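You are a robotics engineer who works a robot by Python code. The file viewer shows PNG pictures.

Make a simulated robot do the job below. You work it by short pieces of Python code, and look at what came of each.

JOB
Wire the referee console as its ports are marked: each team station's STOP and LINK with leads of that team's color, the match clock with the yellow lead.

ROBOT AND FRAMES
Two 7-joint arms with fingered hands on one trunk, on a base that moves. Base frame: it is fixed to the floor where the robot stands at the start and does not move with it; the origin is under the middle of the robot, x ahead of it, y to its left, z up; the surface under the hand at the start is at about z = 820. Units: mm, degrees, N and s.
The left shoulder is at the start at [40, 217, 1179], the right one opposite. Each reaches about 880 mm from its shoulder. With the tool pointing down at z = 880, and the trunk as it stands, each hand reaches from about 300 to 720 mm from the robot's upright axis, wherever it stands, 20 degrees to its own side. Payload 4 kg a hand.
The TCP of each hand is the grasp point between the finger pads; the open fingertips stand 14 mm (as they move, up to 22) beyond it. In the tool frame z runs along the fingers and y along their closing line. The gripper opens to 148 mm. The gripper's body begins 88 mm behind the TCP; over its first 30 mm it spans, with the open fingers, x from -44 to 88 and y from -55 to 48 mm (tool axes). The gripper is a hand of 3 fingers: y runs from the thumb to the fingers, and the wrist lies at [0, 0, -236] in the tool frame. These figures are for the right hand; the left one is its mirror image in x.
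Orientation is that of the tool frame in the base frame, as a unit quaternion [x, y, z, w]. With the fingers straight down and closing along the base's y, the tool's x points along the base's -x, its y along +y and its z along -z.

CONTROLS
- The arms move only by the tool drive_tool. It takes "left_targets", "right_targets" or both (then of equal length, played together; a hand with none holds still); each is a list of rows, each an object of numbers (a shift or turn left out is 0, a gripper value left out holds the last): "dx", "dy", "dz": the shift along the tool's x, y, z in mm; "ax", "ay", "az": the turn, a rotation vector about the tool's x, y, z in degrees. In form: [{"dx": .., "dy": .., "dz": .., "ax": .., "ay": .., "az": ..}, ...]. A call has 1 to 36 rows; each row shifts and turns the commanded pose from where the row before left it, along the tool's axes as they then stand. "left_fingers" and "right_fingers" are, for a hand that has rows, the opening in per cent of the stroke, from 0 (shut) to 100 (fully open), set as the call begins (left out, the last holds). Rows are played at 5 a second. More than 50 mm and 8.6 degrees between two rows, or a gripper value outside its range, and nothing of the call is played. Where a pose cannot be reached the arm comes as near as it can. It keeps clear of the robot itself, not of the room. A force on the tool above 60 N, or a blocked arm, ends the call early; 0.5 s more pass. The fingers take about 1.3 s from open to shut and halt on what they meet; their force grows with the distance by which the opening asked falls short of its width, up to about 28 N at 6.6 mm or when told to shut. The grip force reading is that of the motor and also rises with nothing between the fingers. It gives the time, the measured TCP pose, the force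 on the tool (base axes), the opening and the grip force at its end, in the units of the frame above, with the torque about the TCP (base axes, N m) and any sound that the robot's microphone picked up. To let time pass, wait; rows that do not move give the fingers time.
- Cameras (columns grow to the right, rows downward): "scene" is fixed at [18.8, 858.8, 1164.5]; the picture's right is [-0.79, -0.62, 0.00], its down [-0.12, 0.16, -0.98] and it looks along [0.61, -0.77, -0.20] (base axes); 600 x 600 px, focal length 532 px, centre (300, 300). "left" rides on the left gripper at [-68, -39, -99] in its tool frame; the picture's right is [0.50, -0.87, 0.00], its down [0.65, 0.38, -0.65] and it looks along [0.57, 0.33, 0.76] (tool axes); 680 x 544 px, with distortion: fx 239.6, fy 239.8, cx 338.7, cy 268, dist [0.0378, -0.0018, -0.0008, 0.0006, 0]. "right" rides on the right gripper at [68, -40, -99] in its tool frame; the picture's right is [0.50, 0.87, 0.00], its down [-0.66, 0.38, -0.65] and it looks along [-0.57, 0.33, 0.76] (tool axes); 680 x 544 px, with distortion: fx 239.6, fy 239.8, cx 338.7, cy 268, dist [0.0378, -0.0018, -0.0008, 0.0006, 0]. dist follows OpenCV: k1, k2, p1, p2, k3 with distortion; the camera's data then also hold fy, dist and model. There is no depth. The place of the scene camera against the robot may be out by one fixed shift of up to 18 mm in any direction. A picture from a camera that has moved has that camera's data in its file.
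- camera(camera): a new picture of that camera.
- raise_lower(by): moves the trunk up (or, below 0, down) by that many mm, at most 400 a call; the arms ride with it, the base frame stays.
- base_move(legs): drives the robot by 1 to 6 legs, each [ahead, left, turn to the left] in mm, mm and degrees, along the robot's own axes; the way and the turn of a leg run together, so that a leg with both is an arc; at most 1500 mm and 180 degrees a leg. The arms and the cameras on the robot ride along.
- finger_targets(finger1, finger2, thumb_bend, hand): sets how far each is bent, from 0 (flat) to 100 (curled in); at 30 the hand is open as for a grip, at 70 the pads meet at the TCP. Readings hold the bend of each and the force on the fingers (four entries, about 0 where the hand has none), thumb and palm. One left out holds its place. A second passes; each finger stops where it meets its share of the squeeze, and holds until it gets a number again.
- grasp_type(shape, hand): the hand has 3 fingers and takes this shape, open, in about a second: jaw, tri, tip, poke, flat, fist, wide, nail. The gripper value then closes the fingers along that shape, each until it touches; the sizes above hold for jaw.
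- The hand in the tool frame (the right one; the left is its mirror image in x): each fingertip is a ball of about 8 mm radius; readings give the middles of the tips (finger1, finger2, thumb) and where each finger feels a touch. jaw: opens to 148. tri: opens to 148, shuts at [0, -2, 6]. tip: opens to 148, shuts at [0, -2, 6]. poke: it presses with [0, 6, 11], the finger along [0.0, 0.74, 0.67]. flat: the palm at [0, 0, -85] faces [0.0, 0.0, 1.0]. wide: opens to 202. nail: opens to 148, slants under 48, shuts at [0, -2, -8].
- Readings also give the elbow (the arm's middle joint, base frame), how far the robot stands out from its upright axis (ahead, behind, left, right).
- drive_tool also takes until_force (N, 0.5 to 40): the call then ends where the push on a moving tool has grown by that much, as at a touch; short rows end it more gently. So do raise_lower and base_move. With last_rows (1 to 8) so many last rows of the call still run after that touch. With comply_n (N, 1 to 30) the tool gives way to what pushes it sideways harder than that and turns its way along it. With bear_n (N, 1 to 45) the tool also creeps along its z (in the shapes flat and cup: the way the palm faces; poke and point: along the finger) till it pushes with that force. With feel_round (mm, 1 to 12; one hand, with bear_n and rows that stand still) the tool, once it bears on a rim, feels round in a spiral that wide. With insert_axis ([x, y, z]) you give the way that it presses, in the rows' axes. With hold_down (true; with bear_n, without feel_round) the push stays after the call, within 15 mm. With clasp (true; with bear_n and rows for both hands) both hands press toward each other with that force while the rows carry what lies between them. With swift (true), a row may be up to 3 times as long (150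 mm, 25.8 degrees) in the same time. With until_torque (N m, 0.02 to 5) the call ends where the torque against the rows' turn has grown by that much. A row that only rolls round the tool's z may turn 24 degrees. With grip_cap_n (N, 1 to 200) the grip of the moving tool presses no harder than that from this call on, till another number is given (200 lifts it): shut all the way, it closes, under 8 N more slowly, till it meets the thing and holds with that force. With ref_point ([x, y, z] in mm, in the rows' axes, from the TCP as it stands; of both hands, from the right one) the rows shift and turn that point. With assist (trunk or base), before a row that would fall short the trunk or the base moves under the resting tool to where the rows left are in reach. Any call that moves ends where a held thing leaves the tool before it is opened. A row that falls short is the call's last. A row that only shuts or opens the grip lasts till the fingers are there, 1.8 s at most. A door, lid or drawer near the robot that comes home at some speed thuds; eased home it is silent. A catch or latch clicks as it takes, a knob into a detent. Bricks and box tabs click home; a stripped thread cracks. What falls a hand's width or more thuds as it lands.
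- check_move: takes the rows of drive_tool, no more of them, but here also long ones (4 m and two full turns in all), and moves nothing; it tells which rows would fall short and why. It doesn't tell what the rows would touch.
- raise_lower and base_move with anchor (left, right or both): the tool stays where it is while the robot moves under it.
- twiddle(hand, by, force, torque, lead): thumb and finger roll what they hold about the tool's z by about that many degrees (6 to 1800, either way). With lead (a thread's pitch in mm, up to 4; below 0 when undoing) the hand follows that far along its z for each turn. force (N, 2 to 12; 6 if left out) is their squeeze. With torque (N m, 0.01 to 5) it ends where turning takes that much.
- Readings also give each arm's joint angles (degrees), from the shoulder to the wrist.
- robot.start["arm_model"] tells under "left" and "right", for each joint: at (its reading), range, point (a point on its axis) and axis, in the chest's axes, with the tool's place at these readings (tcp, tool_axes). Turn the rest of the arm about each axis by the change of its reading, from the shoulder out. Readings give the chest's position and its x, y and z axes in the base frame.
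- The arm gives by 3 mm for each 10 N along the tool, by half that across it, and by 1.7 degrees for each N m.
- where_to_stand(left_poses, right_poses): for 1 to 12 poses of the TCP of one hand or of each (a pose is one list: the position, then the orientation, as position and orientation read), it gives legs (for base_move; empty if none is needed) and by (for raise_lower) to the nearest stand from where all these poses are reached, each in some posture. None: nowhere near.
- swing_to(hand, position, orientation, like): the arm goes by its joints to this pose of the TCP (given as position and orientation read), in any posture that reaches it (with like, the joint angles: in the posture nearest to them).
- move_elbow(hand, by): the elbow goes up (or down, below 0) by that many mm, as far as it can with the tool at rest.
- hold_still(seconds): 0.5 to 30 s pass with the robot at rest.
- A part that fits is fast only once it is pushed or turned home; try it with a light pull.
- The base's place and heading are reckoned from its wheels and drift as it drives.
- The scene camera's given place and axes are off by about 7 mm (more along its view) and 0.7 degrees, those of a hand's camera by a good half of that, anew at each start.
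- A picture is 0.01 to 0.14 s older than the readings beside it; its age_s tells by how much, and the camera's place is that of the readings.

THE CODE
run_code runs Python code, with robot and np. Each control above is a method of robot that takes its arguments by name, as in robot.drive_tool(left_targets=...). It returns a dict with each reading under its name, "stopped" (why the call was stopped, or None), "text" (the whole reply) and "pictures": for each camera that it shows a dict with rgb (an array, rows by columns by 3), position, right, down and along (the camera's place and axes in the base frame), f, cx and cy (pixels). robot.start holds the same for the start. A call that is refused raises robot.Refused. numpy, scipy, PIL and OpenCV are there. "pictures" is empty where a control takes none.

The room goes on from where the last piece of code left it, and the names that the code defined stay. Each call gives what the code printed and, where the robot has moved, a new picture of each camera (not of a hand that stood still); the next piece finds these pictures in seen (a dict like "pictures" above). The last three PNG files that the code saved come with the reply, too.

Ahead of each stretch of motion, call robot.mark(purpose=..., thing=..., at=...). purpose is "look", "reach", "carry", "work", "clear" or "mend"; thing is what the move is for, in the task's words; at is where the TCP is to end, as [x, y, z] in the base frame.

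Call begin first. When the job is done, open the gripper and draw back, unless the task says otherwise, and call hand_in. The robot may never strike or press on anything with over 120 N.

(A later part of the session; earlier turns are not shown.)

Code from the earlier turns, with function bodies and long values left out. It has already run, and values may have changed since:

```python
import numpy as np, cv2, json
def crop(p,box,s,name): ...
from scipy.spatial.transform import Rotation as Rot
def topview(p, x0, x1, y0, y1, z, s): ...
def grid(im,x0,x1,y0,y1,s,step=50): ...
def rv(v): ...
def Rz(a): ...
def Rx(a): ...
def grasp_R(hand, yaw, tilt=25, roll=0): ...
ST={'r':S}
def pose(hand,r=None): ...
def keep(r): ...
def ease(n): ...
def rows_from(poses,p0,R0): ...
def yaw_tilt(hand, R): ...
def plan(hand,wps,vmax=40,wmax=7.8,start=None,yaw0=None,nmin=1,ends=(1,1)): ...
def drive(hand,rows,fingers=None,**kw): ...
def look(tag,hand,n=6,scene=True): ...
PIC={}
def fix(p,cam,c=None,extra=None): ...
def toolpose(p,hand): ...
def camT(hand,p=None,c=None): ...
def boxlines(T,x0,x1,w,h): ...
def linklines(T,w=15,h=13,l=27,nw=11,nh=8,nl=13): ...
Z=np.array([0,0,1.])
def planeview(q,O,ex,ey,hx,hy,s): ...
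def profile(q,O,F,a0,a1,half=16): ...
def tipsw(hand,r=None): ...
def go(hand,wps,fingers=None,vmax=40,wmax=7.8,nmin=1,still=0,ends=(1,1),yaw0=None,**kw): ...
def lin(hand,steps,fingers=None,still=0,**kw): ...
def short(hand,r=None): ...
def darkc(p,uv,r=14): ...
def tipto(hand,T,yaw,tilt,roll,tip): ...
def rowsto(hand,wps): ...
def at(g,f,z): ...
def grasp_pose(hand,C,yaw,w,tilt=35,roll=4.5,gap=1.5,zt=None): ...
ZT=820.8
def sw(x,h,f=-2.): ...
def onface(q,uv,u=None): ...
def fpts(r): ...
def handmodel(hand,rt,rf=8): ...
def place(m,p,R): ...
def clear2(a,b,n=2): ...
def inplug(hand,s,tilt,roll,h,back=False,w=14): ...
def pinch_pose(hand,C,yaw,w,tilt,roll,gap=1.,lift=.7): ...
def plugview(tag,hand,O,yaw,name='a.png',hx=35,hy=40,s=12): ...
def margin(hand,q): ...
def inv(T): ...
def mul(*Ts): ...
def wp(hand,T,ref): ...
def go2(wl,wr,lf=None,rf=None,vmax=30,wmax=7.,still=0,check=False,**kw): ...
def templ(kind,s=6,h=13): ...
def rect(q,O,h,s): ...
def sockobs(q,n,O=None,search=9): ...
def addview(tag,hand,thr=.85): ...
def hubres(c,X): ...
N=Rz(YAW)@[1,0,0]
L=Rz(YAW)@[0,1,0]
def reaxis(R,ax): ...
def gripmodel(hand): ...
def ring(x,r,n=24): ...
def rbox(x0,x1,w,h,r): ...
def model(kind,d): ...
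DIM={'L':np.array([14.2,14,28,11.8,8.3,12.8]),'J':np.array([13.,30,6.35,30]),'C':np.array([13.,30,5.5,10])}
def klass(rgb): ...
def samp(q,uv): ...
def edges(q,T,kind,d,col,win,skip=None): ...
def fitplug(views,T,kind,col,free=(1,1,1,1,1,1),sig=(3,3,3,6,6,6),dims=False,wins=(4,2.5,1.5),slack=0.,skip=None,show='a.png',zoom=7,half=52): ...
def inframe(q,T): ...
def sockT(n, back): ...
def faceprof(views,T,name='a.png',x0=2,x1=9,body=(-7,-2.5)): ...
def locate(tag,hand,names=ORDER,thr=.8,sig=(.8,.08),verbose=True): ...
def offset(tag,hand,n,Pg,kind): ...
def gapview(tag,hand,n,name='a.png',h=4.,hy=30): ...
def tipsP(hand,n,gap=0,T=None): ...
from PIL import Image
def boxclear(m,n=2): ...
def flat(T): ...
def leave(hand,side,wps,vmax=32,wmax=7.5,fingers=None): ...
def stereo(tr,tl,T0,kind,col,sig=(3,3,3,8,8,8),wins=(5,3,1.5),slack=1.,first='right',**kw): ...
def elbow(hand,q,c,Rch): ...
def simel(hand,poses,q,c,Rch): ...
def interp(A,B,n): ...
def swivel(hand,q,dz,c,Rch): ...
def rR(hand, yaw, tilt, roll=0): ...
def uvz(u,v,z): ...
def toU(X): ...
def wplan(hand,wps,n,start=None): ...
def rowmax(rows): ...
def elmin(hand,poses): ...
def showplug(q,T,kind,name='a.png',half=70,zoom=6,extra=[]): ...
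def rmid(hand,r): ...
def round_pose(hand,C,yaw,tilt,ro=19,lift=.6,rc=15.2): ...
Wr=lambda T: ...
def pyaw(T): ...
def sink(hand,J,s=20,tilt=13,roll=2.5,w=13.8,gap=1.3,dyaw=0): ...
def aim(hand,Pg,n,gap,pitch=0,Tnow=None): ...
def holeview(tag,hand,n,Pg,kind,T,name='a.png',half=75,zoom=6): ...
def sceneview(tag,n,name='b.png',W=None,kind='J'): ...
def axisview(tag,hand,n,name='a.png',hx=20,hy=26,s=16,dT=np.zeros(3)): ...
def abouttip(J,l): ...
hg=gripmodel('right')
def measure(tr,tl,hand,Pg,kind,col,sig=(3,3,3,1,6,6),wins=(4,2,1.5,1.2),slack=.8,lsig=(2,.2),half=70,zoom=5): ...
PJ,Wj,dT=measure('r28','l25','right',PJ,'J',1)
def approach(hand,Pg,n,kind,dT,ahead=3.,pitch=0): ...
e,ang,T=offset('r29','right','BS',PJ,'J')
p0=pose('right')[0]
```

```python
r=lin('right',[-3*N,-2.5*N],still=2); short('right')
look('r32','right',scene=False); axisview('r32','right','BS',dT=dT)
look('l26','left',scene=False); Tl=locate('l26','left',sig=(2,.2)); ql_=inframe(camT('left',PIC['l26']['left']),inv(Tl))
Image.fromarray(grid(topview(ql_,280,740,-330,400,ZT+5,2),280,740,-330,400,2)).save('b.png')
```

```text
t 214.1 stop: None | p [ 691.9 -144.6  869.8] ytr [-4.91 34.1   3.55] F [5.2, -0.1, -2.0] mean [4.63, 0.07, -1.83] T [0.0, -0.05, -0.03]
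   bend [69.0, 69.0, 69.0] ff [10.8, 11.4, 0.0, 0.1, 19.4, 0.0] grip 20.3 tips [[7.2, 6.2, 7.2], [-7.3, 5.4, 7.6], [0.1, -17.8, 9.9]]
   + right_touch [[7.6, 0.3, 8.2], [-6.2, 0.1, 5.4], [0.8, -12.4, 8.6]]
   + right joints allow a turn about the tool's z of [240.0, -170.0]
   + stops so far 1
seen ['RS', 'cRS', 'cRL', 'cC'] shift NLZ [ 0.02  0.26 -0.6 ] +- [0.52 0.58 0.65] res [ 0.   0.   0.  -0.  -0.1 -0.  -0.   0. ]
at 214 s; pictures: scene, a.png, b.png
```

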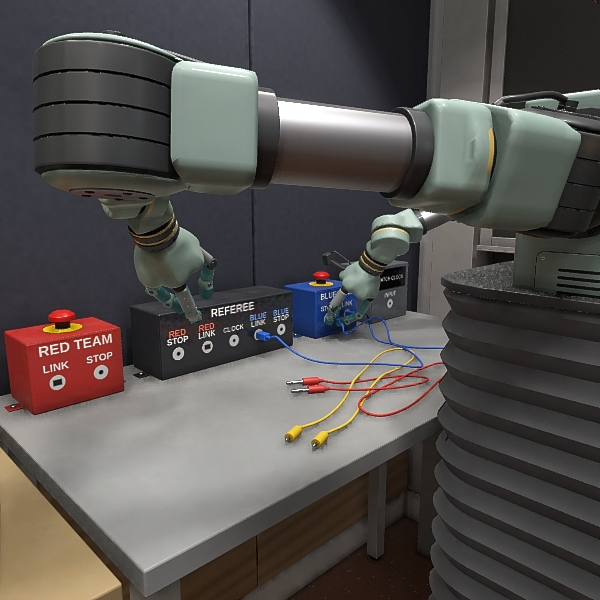

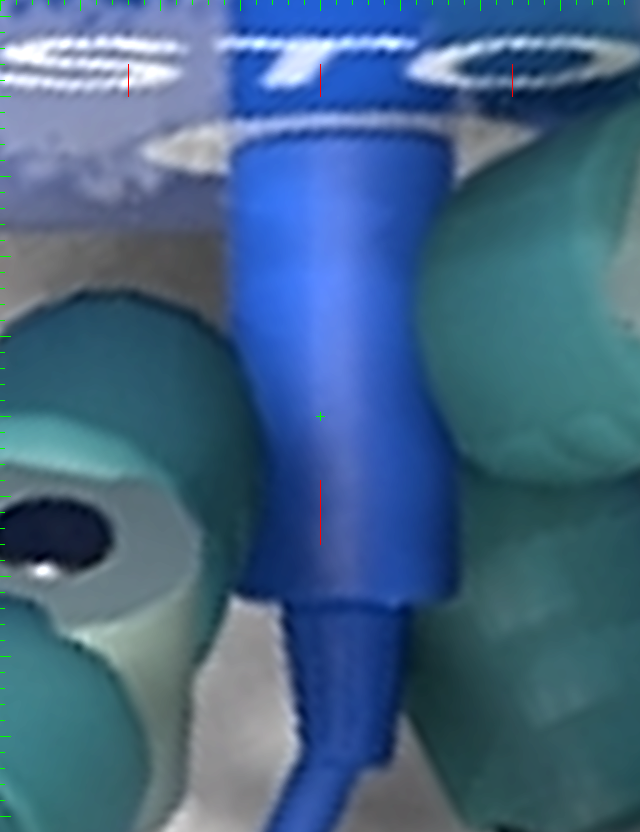

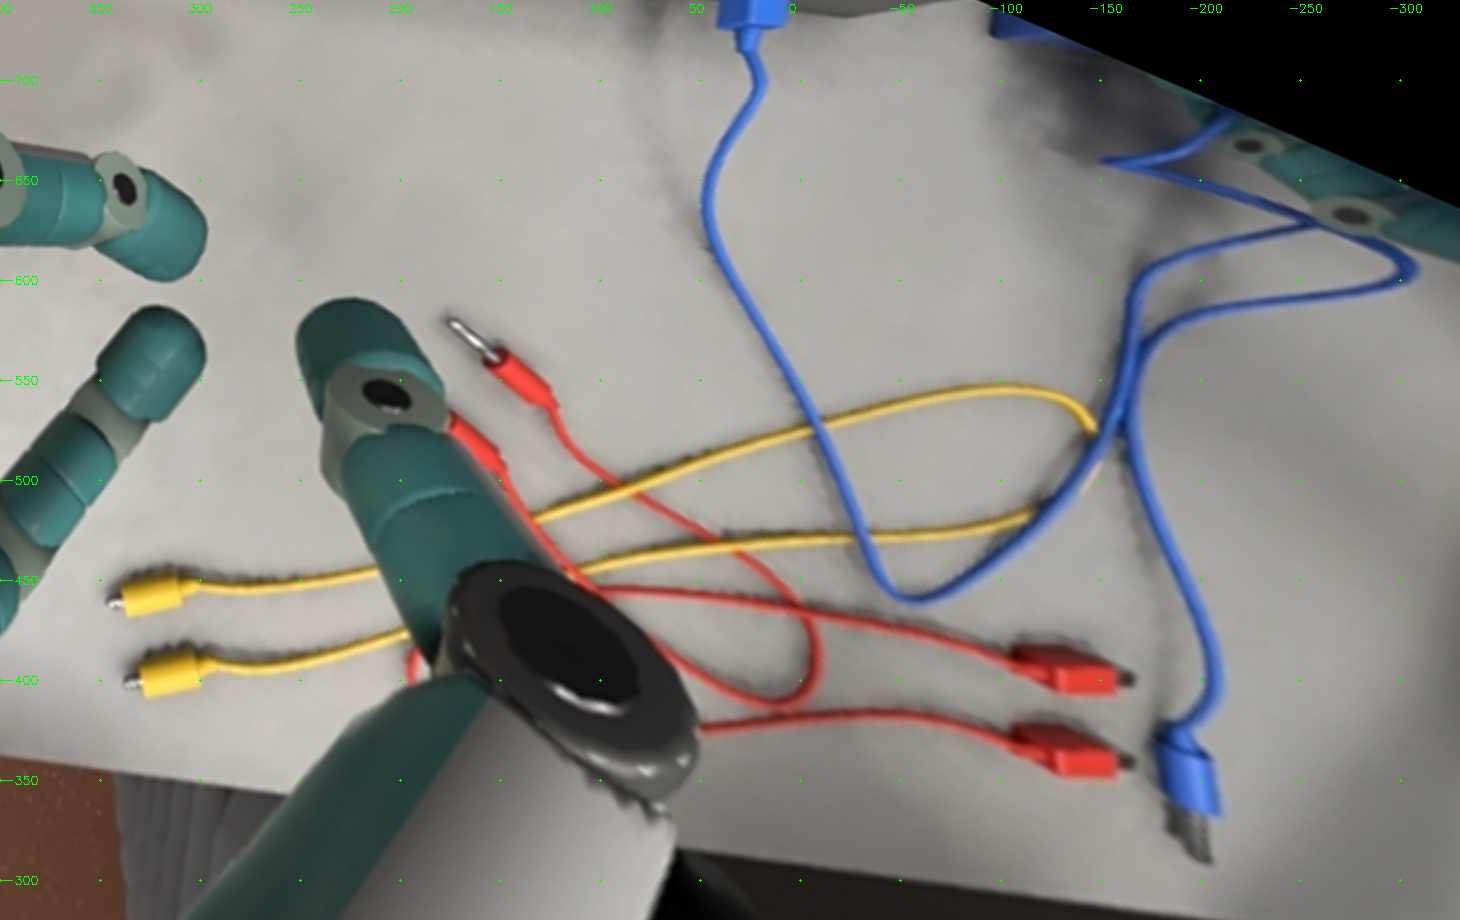

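```python
JA=(np.array([334.,-195,ZT+6.9]),Rz(-165))
P_,R_,ro_=pinch_pose('right',JA[0]-9.5*JA[1][:,0],-165,13.8,4,1.5,gap=1.3)
robot.mark(purpose='clear',thing='first blue STOP plug',at=[float(v) for v in pose('right')[0]-60*pose('right')[1][:,2]])
r=lin('right',[2.3*N+1*Z]); keep(robot.finger_targets(finger1=66,finger2=66,thumb_bend=59,hand='right')); short('right')
p,R=pose('right'); y0,t0,r0=yaw_tilt('right',R)
wr=[(p-25*R[:,2]-2*L,y0,t0,r0),(p-70*R[:,2]-8*L,-20,26,2),(np.array([480,-170,935.]),-95,10,0),(P_+[6,0,50],-158,4,ro_),(P_+25*Z,-165,4,ro_)]
poses,rows=plan('right',wr,32,7.8); print(len(rows),elmin('right',poses+[(P_,R_)]))
ck=robot.check_move(right_targets=rows_from(poses+[(P_,R_)],p,R))['text']; print(ck[:200])
if 'every row' in ck and min(elmin('right',poses)[0])>-415:
    robot.mark(purpose='reach',thing='second blue STOP plug',at=[float(v) for v in P_])
    r=leave('right',-1.5*L-3*R[:,2],wr,wmax=7.8); keep(robot.finger_targets(finger1=70,finger2=70,thumb_bend=58,hand='right')); short('right'); print(toU(r['right_elbow']))
    look('r33','right'); plugview('r33','right',JA[0],-165,name='a.png',hx=35,hy=48,s=10)
```

```text
t 216.4 stop: None | p [ 690.8 -145.   872.6] ytr [-4.92 33.85  3.54] F [-2.5, -1.9, -0.9] mean [-2.09, 0.71, -1.38] T [-0.01, -0.05, -0.06]
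   bend [69.0, 66.0, 59.0] ff [4.7, 0.0, 0.0, 0.0, 0.0, 0.0] grip 2.3 tips [[8.4, 5.1, 6.9], [-10.3, 9.6, 6.8], [-0.5, -33.1, 9.1]]
   + right_touch [[9.2, 0.1, 13.8], None, None]
   + stops so far 1
23 ([-271, -275, -265, -258, -255, -254, -255, -259, -264, -271, -280, -289, -299, -310, -322, -335, -347, -359, -370, -379, -385, -389, -390, -388], array([  80.,   61., -101.,  134., -133.,   97.,  112.]), np.float64(0.0), 8)
every row is in reach
right fingertips at the last pose, as now bent (base frame): [[330.0, -180.0, 836.0], [348.0, -169.0, 834.0], [349.0, -214.0, 832.0]]
t 223.4 stop: None | p [ 340.4 -181.2  866.3] ytr [-164.87    4.31   -1.5 ] F [0.6, -0.3, 0.1] mean [0.17, -0.12, 0.4] T [0.0, -0.01, 0.0]
   bend [70.0, 70.0, 57.0] ff [0.0, 0.0, 0.1, 0.0, 0.1, 0.1] grip 0.1 tips [[7.3, 4.1, 6.3], [-6.4, 4.4, 6.6], [0.6, -31.8, 6.1]]
   + stops so far 1
[ 280.22 -391.02 1146.5 ]
at 223 s; pictures: scene, right, a.png
```

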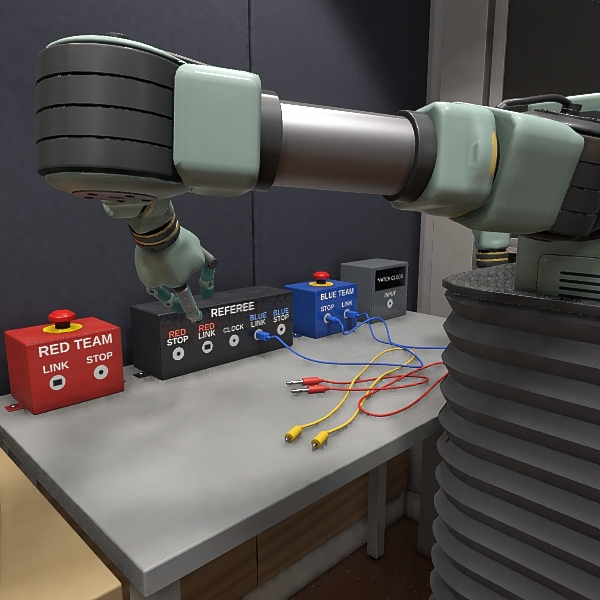

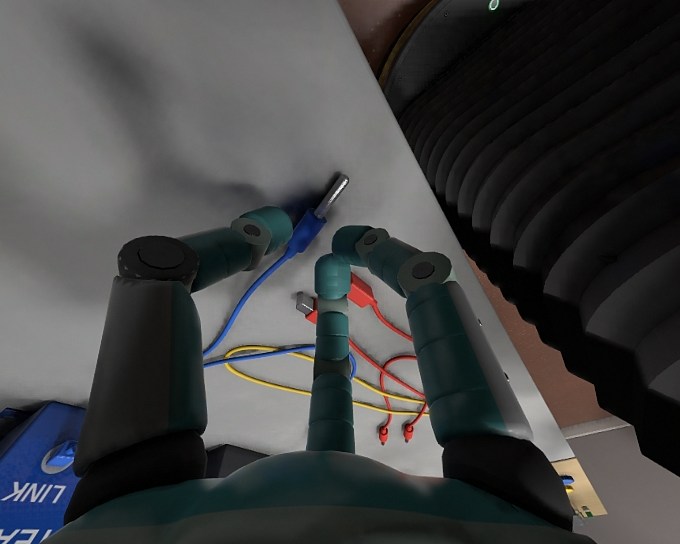

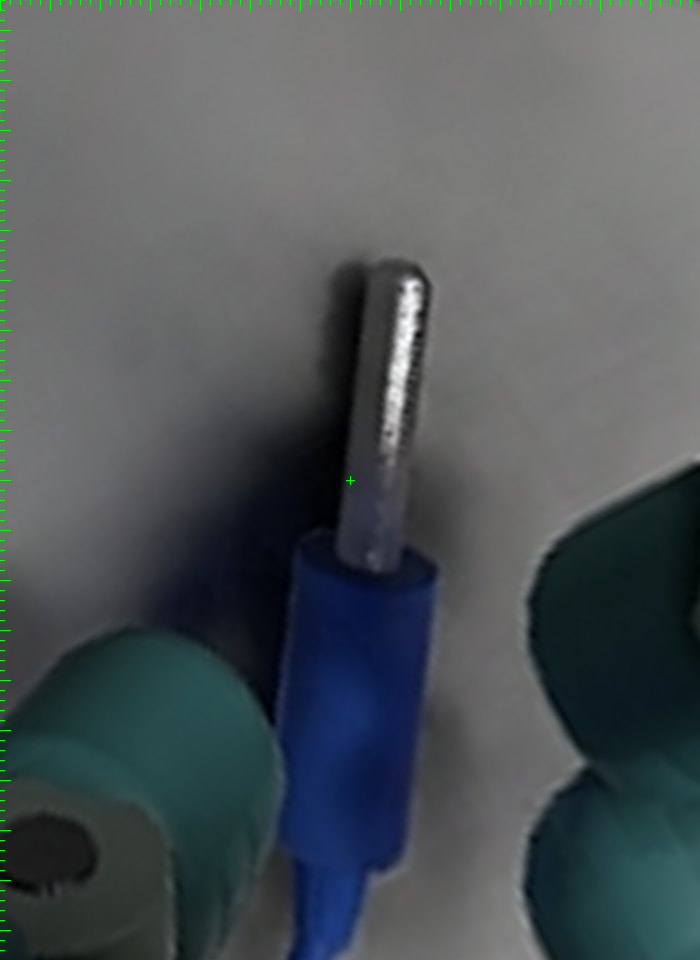

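```python
q=fix(PIC['r33']['right'],'right')
JA=fitplug([q],(JA[0]-8*JA[1][:,0]-1.7*JA[1][:,1],Rz(-171)),'J',1,free=(1,1,0,0,0,1),sig=(1.5,1.5,1,1,1,2),wins=(2.5,1.5,1.2),half=55,zoom=8,show='b.png'); print(JA[0],pyaw(JA))
def sink(hand,J,s=9.8,tilt=4,roll=1.5,w=13.8,gap=1.5,dyaw=0,hz=17.3):
    yaw=pyaw(J)+dyaw; P_,R_,ro_=pinch_pose(hand,J[0]-s*J[1][:,0],yaw,w,tilt,roll,gap=gap); P_[2]=ZT+hz; p,R=pose(hand)
    top=P_+2*Z; d=top-p; n=max(2,int(np.ceil(max(np.linalg.norm(d)/12,np.degrees(Rot.from_matrix(R.T@R_).magnitude())/4.5))))
    ps=[]; II=interp((p,R),(top,R_),100)
    for k in range(n):
        t=(k+1)/n; tt=min(1,t*1.6); ps.append((np.r_[p[:2]+d[:2]*tt,p[2]+d[2]*(1-(1-t)**1.4)],II[int(tt*100)-1][1]))
    drive(hand,rows_from(ps,p,R))
    r=lin(hand,[-1.8*Z,-1.5*Z,-1.2*Z,-1*Z],until_force=1.5); short(hand); print(P_,((tipsw(hand)-J[0])@J[1])); return r
r=sink('right',JA)
look('r34','right',scene=False); plugview('r34','right',JA[0],pyaw(JA),name='a.png',hx=35,hy=48,s=10)
```

```text
fit n [129] rms px 0.3 d [ 0.55  0.12 -0.    0.   -0.   -0.85] +- [0.09 0.03 0.   0.   0.   0.1 ]
[ 340.76 -191.49  827.7 ] -171.85044382998115
t 225.5 stop: None | p [ 350.8 -178.2  836.2] ytr [-171.8     4.02   -1.67] F [-0.4, -0.5, 1.1] mean None T [0.01, 0.0, 0.03]
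   bend [70.0, 70.0, 57.0] ff [0.1, 0.0, 0.0, 0.0, 1.0, 0.0] grip 0.9 tips [[7.3, 4.1, 6.3], [-6.4, 4.4, 6.6], [0.6, -31.8, 6.1]]
   + right_touch [None, None, [-5.0, -33.9, 14.8]]
   + right joints allow a turn about the tool's z of [80.0, -310.0]
   + stops so far 1
[ 349.32 -179.01  838.1 ] [[ -4.09 -15.99   2.85]
 [-17.74 -16.34   1.6 ]
 [-10.82  19.88   1.53]]
at 225 s; pictures: scene, right, b.png, a.png
```

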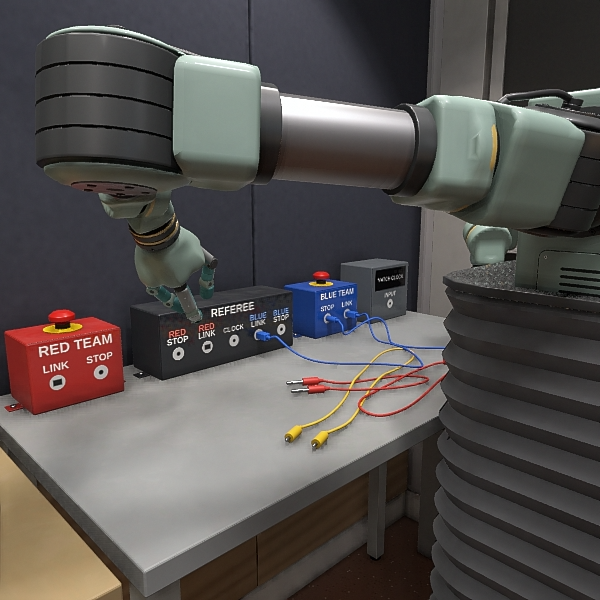

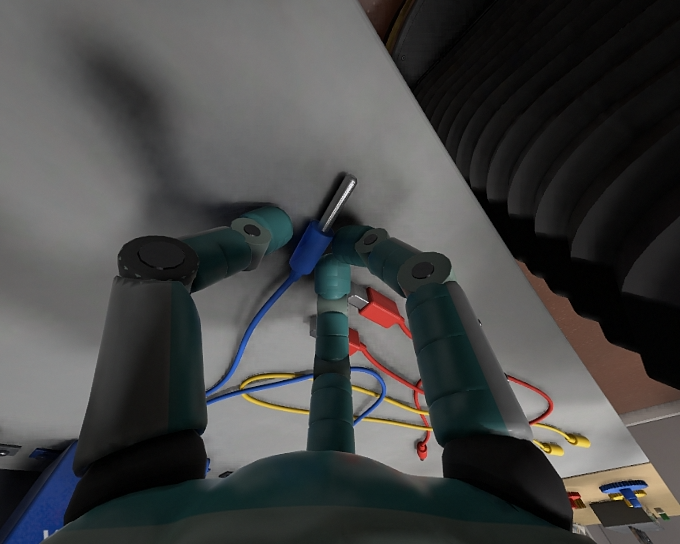

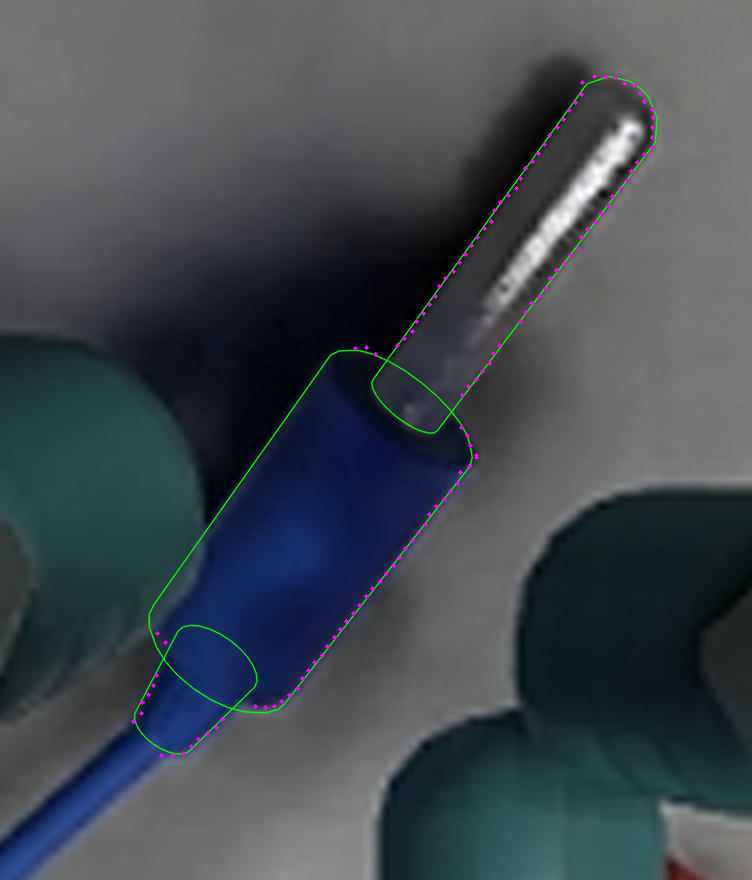

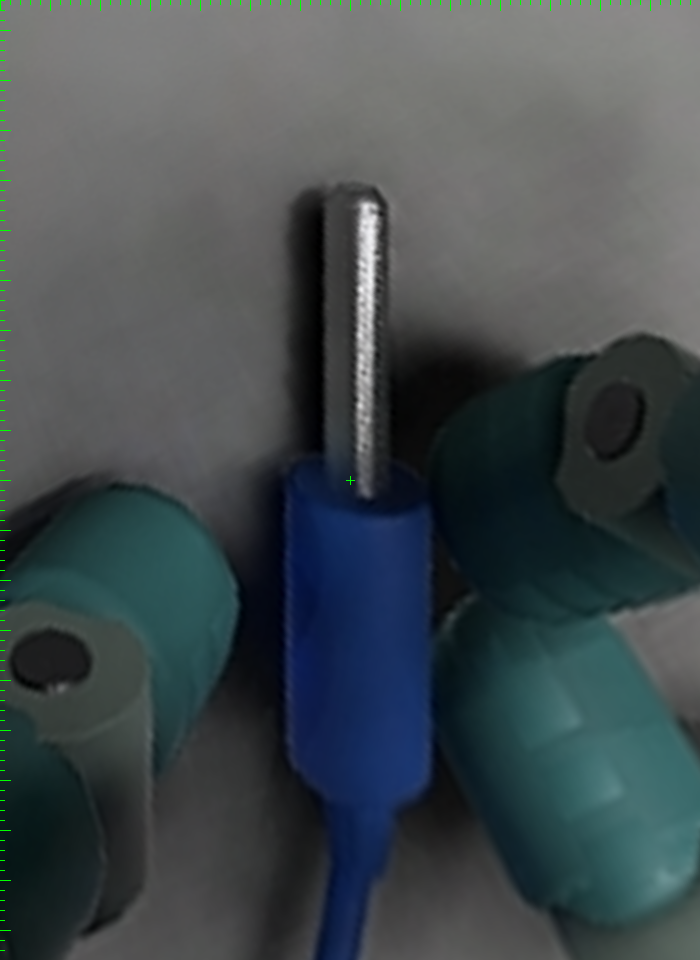

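```python
r=lin('right',[.9*Z+.5*JA[1][:,0]+.7*JA[1][:,1]])
keep(robot.finger_targets(thumb_bend=68,hand='right')); short('right'); print(((tipsw('right')-JA[0])@JA[1]))
look('r35','right',scene=False); plugview('r35','right',JA[0],pyaw(JA),name='a.png',hx=35,hy=48,s=10)
```

```text
t 227.2 stop: None | p [ 350.9 -180.9  838.5] ytr [-171.9     3.58   -1.4 ] F [0.1, -1.6, 6.5] mean [0.64, -1.86, 6.75] T [-0.24, 0.0, -0.06]
   bend [70.0, 70.0, 65.0] ff [0.0, 1.8, 0.0, 0.1, 8.2, 0.0] grip 5.2 tips [[7.3, 4.1, 6.3], [-6.4, 4.4, 6.6], [0.2, -22.5, 9.2]]
   + right_touch [None, [-2.2, 0.0, 7.2], [-3.4, -24.6, 17.2]]
   + stops so far 1
[[ -3.86 -13.29   5.07]
 [-17.52 -13.61   3.92]
 [-10.74  13.22   1.08]]
at 228 s; pictures: scene, right, a.png
```

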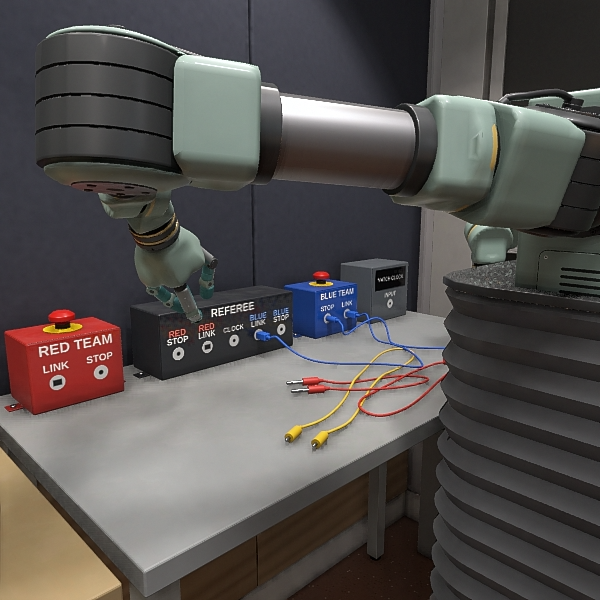

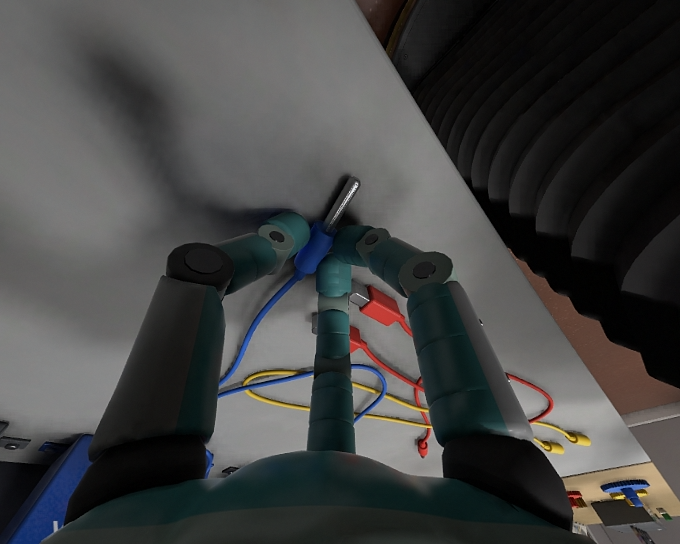

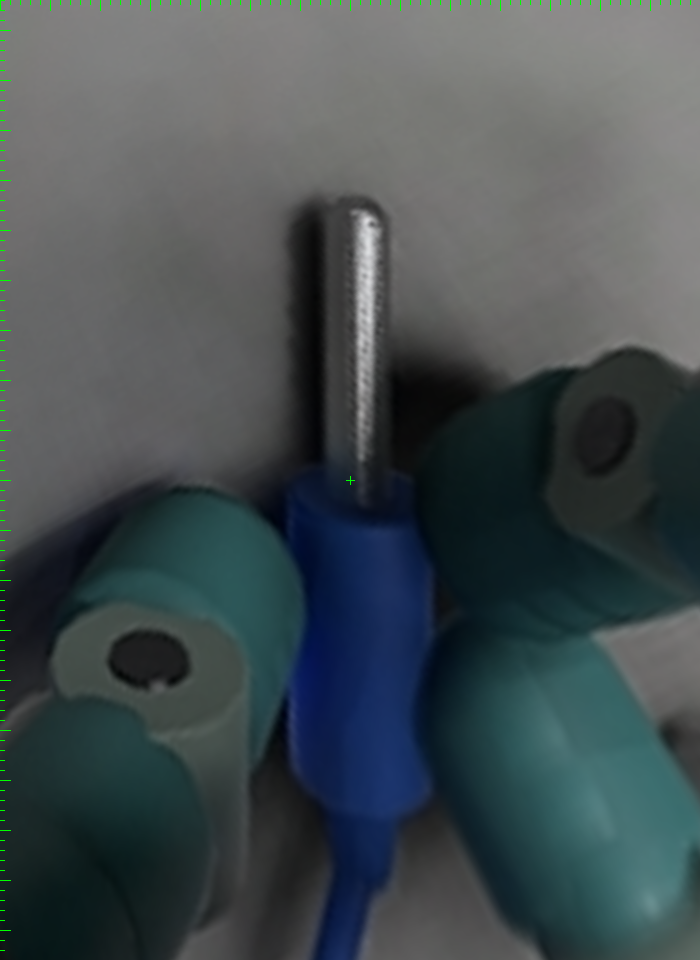

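```python
p,R=pose('right'); Cx=JA[0]-10*JA[1][:,0]; Q=rv(np.radians(5)*JA[1][:,0])
T2=(Cx+Q@(p-Cx)+.7*Z,Q@R); print(yaw_tilt('right',T2[1]),(T2[0]+np.array(ST['r']['right_fingertips'])@T2[1].T-JA[0])@JA[1])
r=drive('right',rows_from(interp((p,R),T2,2),p,R)+[dict(dx=0.)]); short('right'); print(((tipsw('right')-JA[0])@JA[1]))
look('r36','right',scene=False); plugview('r36','right',JA[0],pyaw(JA),name='a.png',hx=35,hy=48,s=10)
```

```text
(np.float64(-171.89715584348164), np.float64(3.5732699230432208), np.float64(3.5972724046627804)) [[ -3.86 -13.68   4.59]
 [-17.52 -13.9    3.42]
 [-10.74  13.08   2.93]]
t 229.0 stop: None | p [ 349.  -178.2  836.2] ytr [-171.98    3.56    3.31] F [-0.4, -0.5, 3.2] mean None T [-0.06, -0.02, -0.01]
   bend [70.0, 70.0, 65.0] ff [1.7, 0.9, 0.0, 0.1, 2.9, 0.1] grip 2.7 tips [[7.0, 4.4, 5.9], [-8.3, 2.9, 4.7], [0.2, -22.5, 9.2]]
   + right_touch [[4.4, -1.0, 7.1], [-4.5, -0.2, 5.8], [-1.1, -18.2, 10.6]]
   + right joints allow a turn about the tool's z of [80.0, -310.0]
   + stops so far 1
[[ -2.69 -16.08   2.8 ]
 [-18.04 -14.56   3.13]
 [ -9.22  11.     0.65]]
at 229 s; pictures: scene, right, a.png
```

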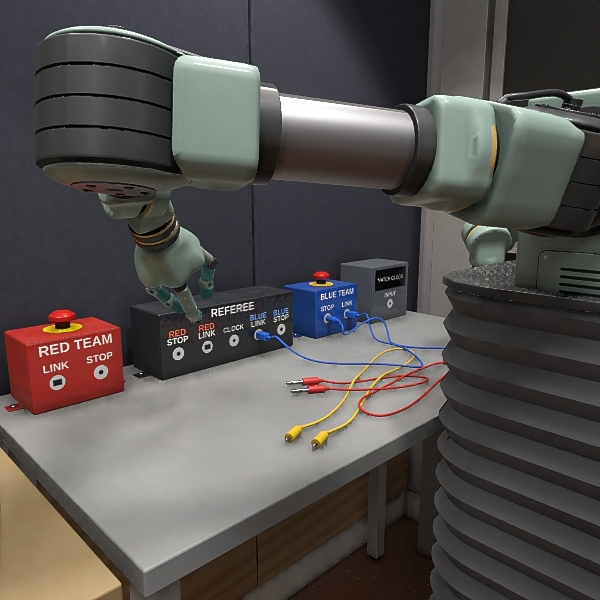

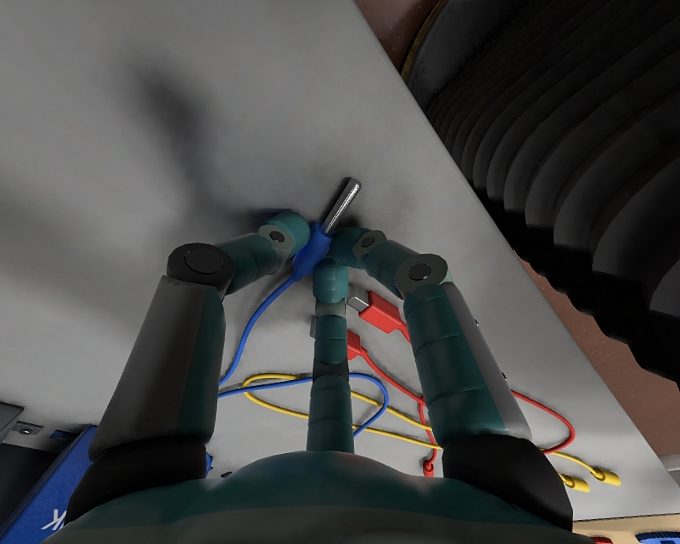

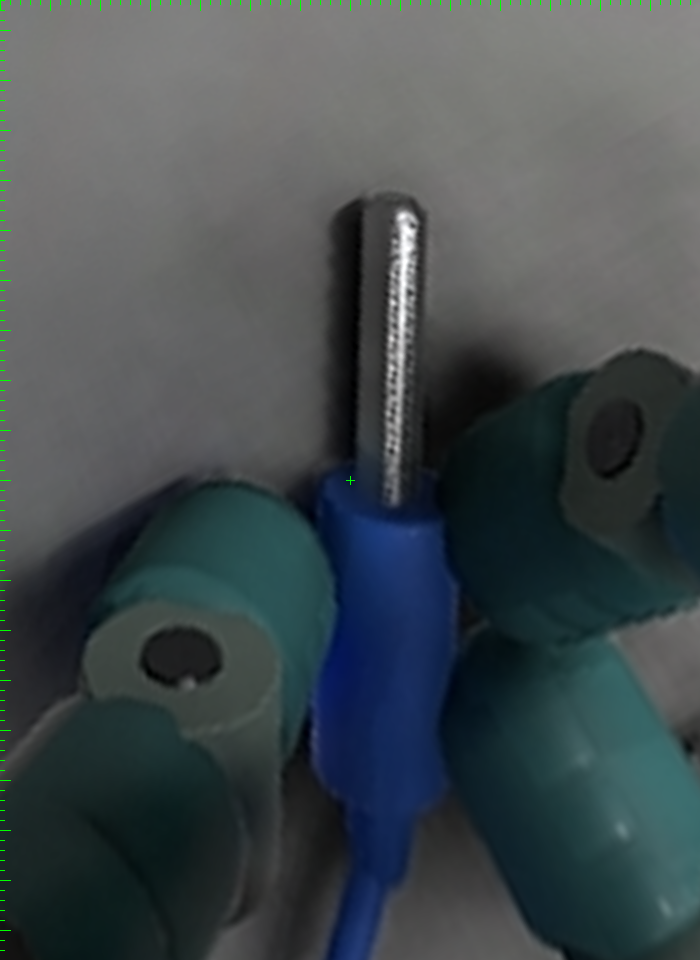

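```python
keep(robot.finger_targets(thumb_bend=68,hand='right')); short('right'); print(((tipsw('right')-JA[0])@JA[1]))
if ST['r']['right_grasp_force']>3.5:
    robot.mark(purpose='carry',thing='second blue STOP plug',at=[float(v) for v in uvz(590,175,935)])
    r=lin('right',[4*Z,8*Z,8*Z]); short('right')
look('r37','right',scene=False); crop(PIC['r37']['right'],(260,150,420,320),6,'a.png')
```

```text
t 230.3 stop: None | p [ 350.  -177.9  838.7] ytr [-171.98    3.56    3.31] F [-0.7, 1.9, 4.8] mean [0.2, -0.62, 4.98] T [0.02, 0.03, 0.01]
   bend [71.0, 70.0, 67.0] ff [8.7, 3.9, 0.0, 0.0, 9.3, 0.1] grip 10.9 tips [[5.4, 3.1, 6.0], [-8.2, 2.7, 5.4], [-0.5, -20.1, 8.8]]
   + right_touch [[5.7, -0.7, 10.3], [-8.1, -1.2, 8.2], [-0.2, -15.6, 10.3]]
   + stops so far 1
[[ -5.31 -14.92   5.18]
 [-18.92 -14.48   4.95]
 [-10.98   8.43   3.36]]
t 231.8 stop: stopped in row 3 (right hand): the held thing left the tool; the commanded pose is now the measured one | p [ 349.8 -179.4  851.9] ytr [-171.98    3.56    3.31] F [-0.5, 0.3, 0.0] mean None T [-0.01, -0.01, 0.01]
   bend [70.0, 70.0, 69.0] ff [0.1, 0.0, 0.0, 0.1, 0.1, 0.0] grip 0.1 tips [[7.2, 4.2, 5.3], [-7.0, 3.7, 5.9], [0.0, -11.1, 5.7]]
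   + right joints allow a turn about the tool's z of [80.0, -310.0]
   + stops so far 1
   + stopped in row 3 (right hand) the held thing left the tool; the commanded pose is now the measured one
at 232 s; pictures: scene, right, a.png
```

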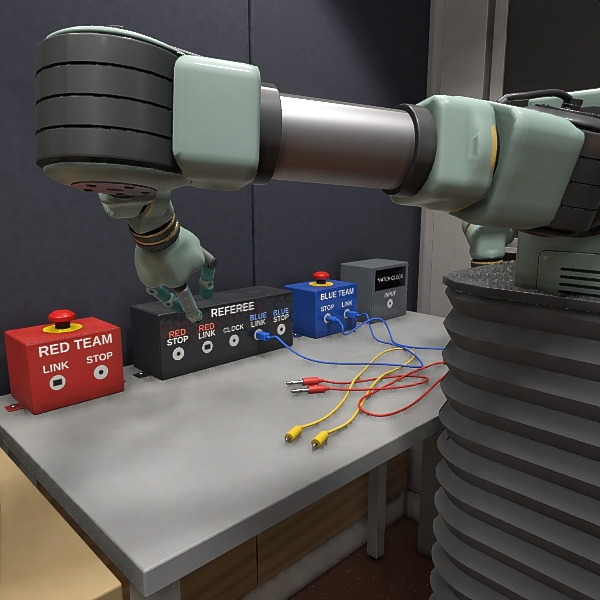

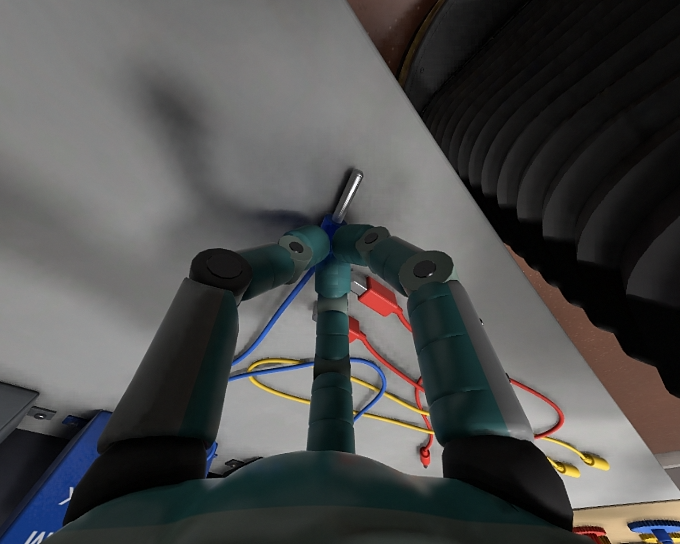

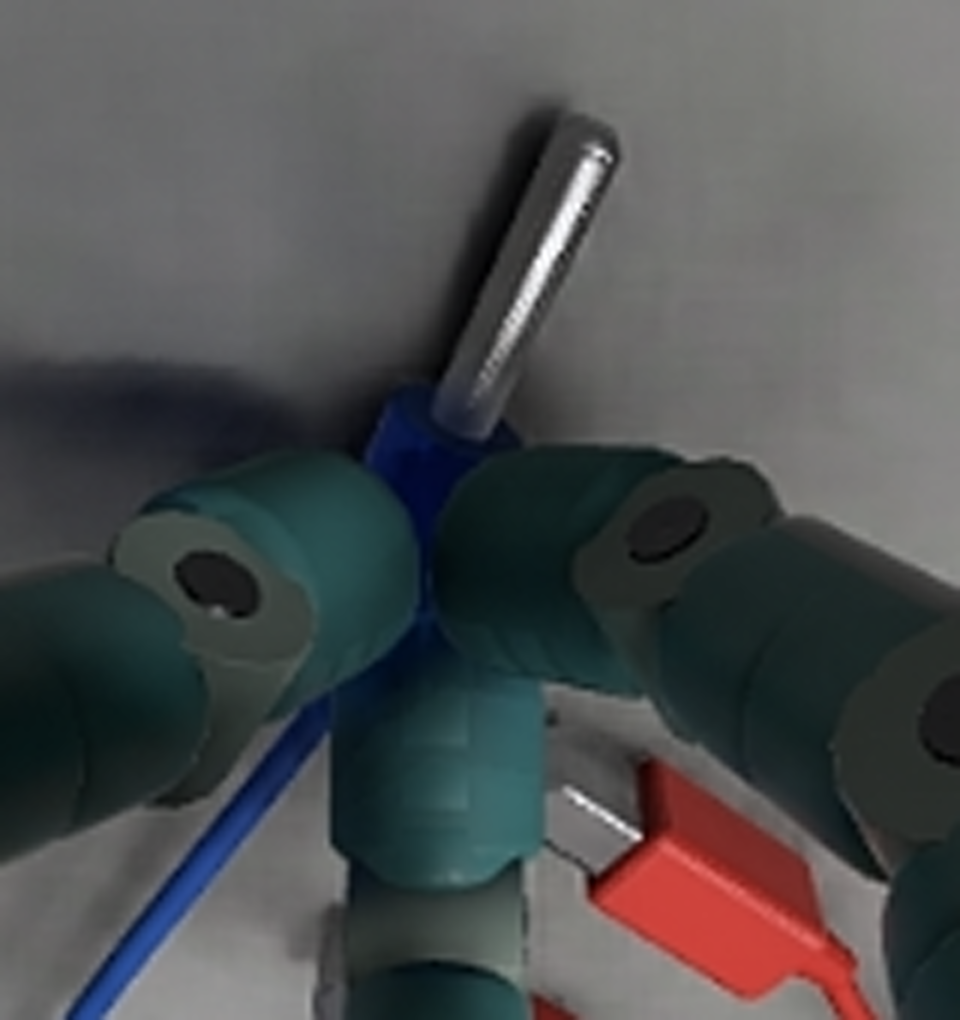

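```python
robot.mark(purpose='mend',thing='second blue STOP plug',at=[335.,-185.,838.])
r=lin('right',[7*Z,7*Z])
keep(robot.grasp_type(shape='nail',hand='right')); short('right')
look('r38','right'); q=fix(PIC['r38']['right'],'right')
JA=fitplug([q],(JA[0]-3*JA[1][:,1],JA[1]@Rz(8)),'J',1,free=(1,1,0,0,0,1),sig=(3,3,1,1,1,6),wins=(6,4,2,1.2),half=55,zoom=8,show='b.png'); print(JA[0],pyaw(JA))
```

```text
t 233.5 stop: None | p [ 349.1 -178.2  865.1] ytr [-172.1     3.44    3.21] F [0.7, 0.0, -0.7] mean None T [-0.01, -0.02, 0.02]
   bend [31.0, 30.0, 31.0] ff [0.0, 0.1, 0.1, 0.1, 0.0, 0.0] grip 0.0 tips [[70.0, 39.8, 7.1], [-69.2, 40.4, 6.8], [0.1, -82.2, 5.9]]
   + stops so far 1
fit n [167] rms px 0.78 d [-0.18 -3.75 -0.    0.   -0.    1.22] +- [0.11 0.04 0.   0.   0.   0.13]
[ 339.47 -184.86  827.7 ] -162.63543275177386
at 233 s; pictures: scene, right, b.png
```

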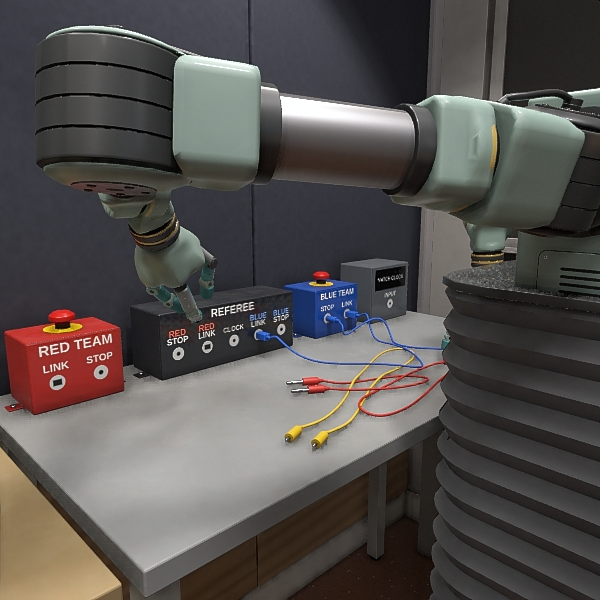

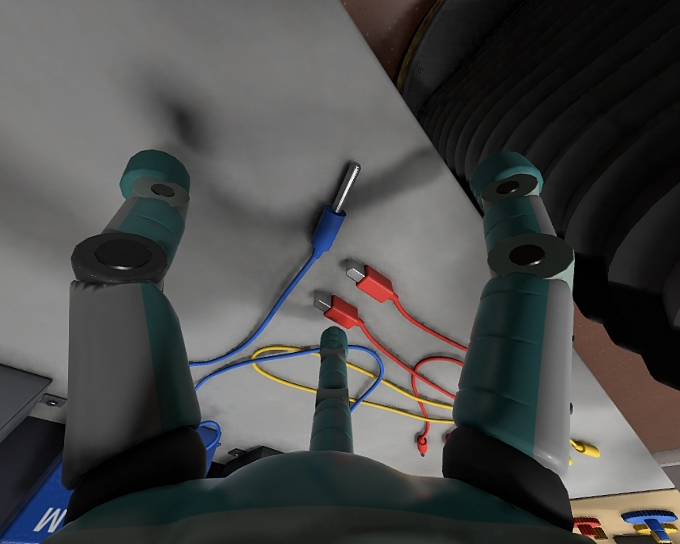

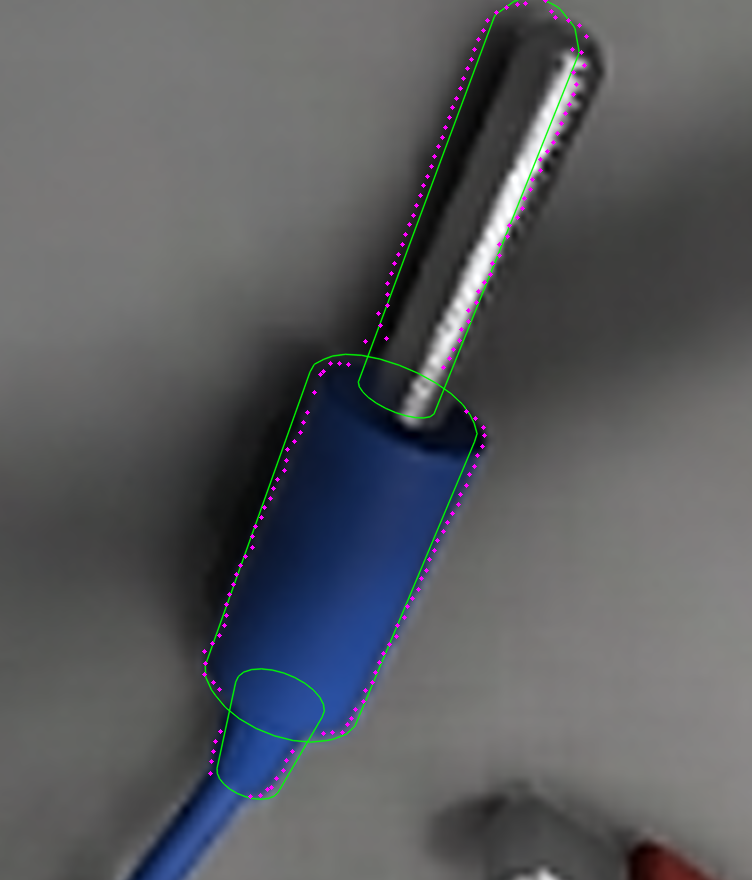

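```python
JA=fitplug([q],(JA[0]-.8*JA[1][:,1]-.5*JA[1][:,0],JA[1]@Rz(-2.6)),'J',1,free=(1,1,0,0,0,1),sig=(1,1,1,1,1,1.5),wins=(1.5,1.2),half=55,zoom=8,show='b.png'); print(JA[0],pyaw(JA))
Rn_=grasp_R('right',pyaw(JA),0,0); Cx=JA[0]+14*JA[1][:,0]; Pn=np.r_[(Cx-Rn_@[0,-3,0])[:2],ZT+36]
p,R=pose('right'); r=drive('right',rows_from(interp((p,R),(Pn,Rn_),6),p,R),fingers=13); short('right'); print(r['right_width'])
look('r39','right'); crop(PIC['r39']['right'],(200,150,480,340),4,'a.png')
```

```text
fit n [164] rms px 0.43 d [ 0.2  -0.09 -0.    0.   -0.   -0.02] +- [0.1  0.03 0.   0.   0.   0.09]
[ 339.5  -183.91  827.7 ] -165.25769527437558
t 235.3 stop: None | p [ 325.  -184.3  856.8] ytr [-165.18   -0.34    0.04] F [1.3, 0.0, -0.2] mean None T [0.01, 0.0, 0.01]
   bend [68.0, 67.0, 46.0] ff [0.0, 0.1, 0.0, 0.0, 0.0, 0.0] grip 0.0 tips [[18.9, 9.6, -7.8], [-18.6, 11.2, -7.7], [0.0, -30.4, -5.8]]
   + right joints allow a turn about the tool's z of [90.0, -300.0]
   + stops so far 1
42.6
at 236 s; pictures: scene, right, b.png, a.png
```

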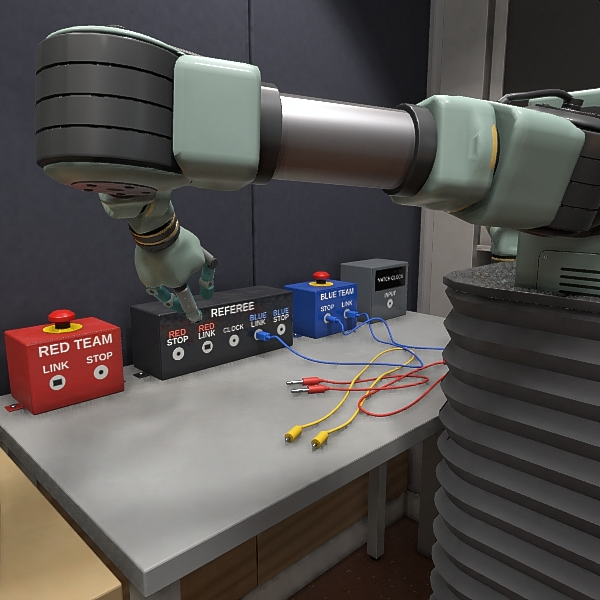

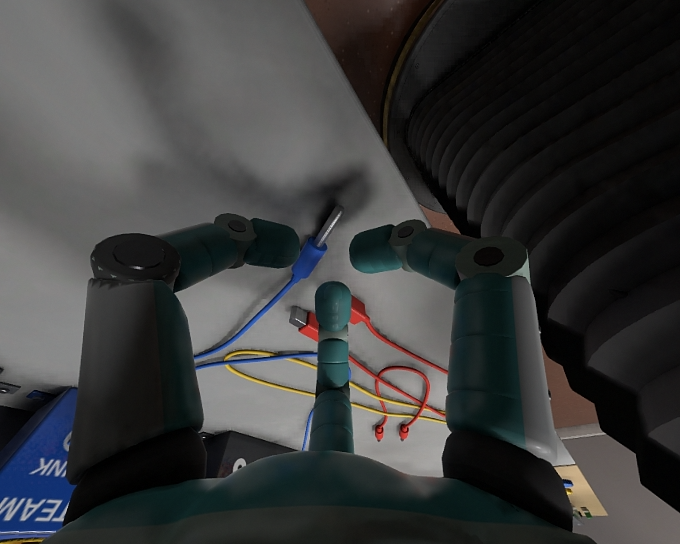

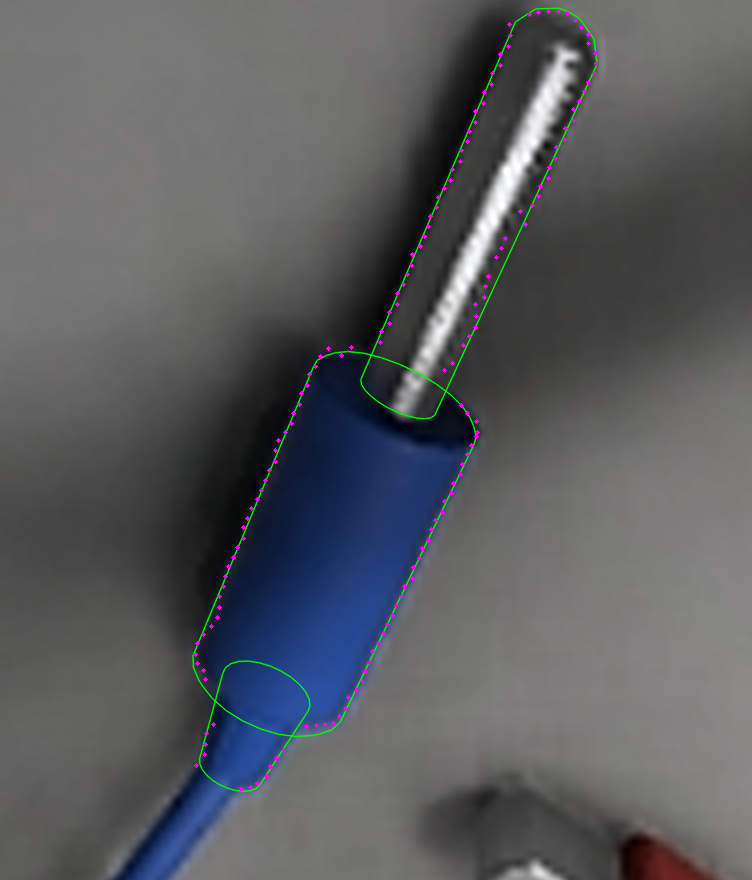

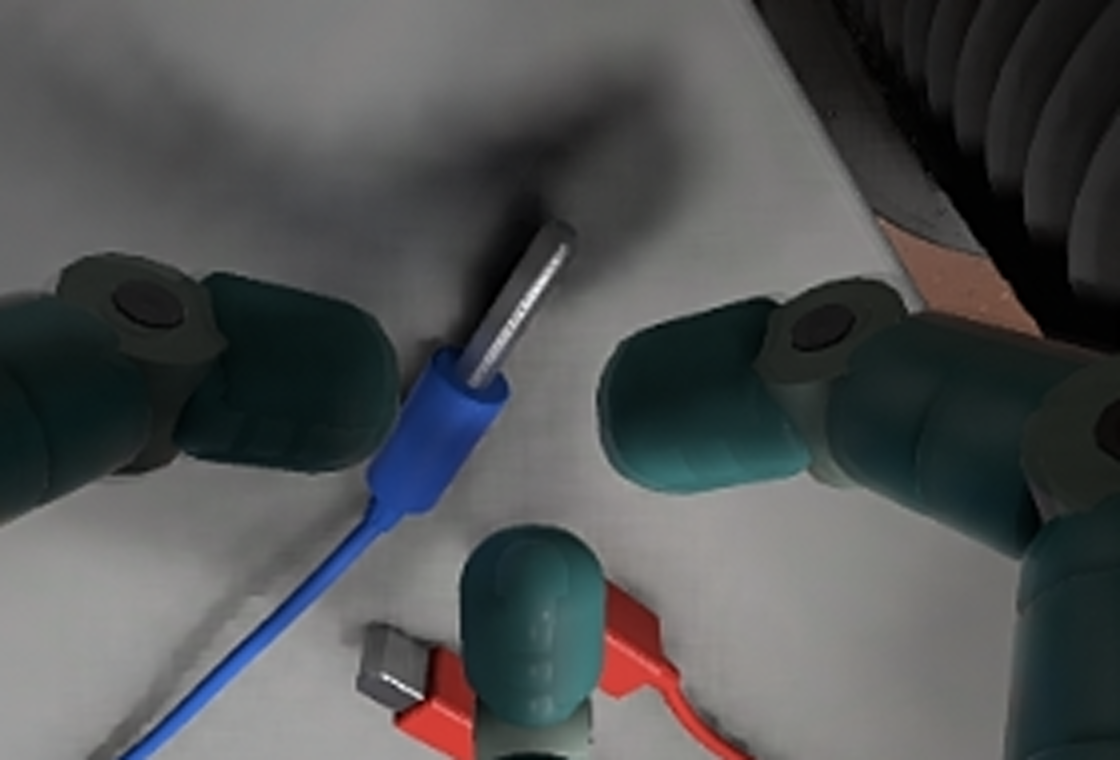

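```python
q=fix(PIC['r38']['right'],'right')
Image.fromarray(grid(topview(q,290,440,-230,-90,ZT+7,6),290,440,-230,-90,6,step=10)).save('b.png')
RLn=fitplug([q],(np.array([366.,-137,ZT+7.6]),Rz(-90)@Rx(90)),'L',2,free=(1,0,1,0,1,0),sig=(4,3,4,6,6,6),wins=(6,3,1.5),half=45,zoom=8); print(RLn[0],pyaw(RLn))
```

```text
fit n [98] rms px 0.42 d [ 1.63  0.   -1.77 -0.   -0.9  -0.  ] +- [0.11 0.   0.06 0.   0.21 0.  ]
[ 367.77 -138.63  828.4 ] -90.89571459068495
at 236 s; pictures: b.png, a.png
```

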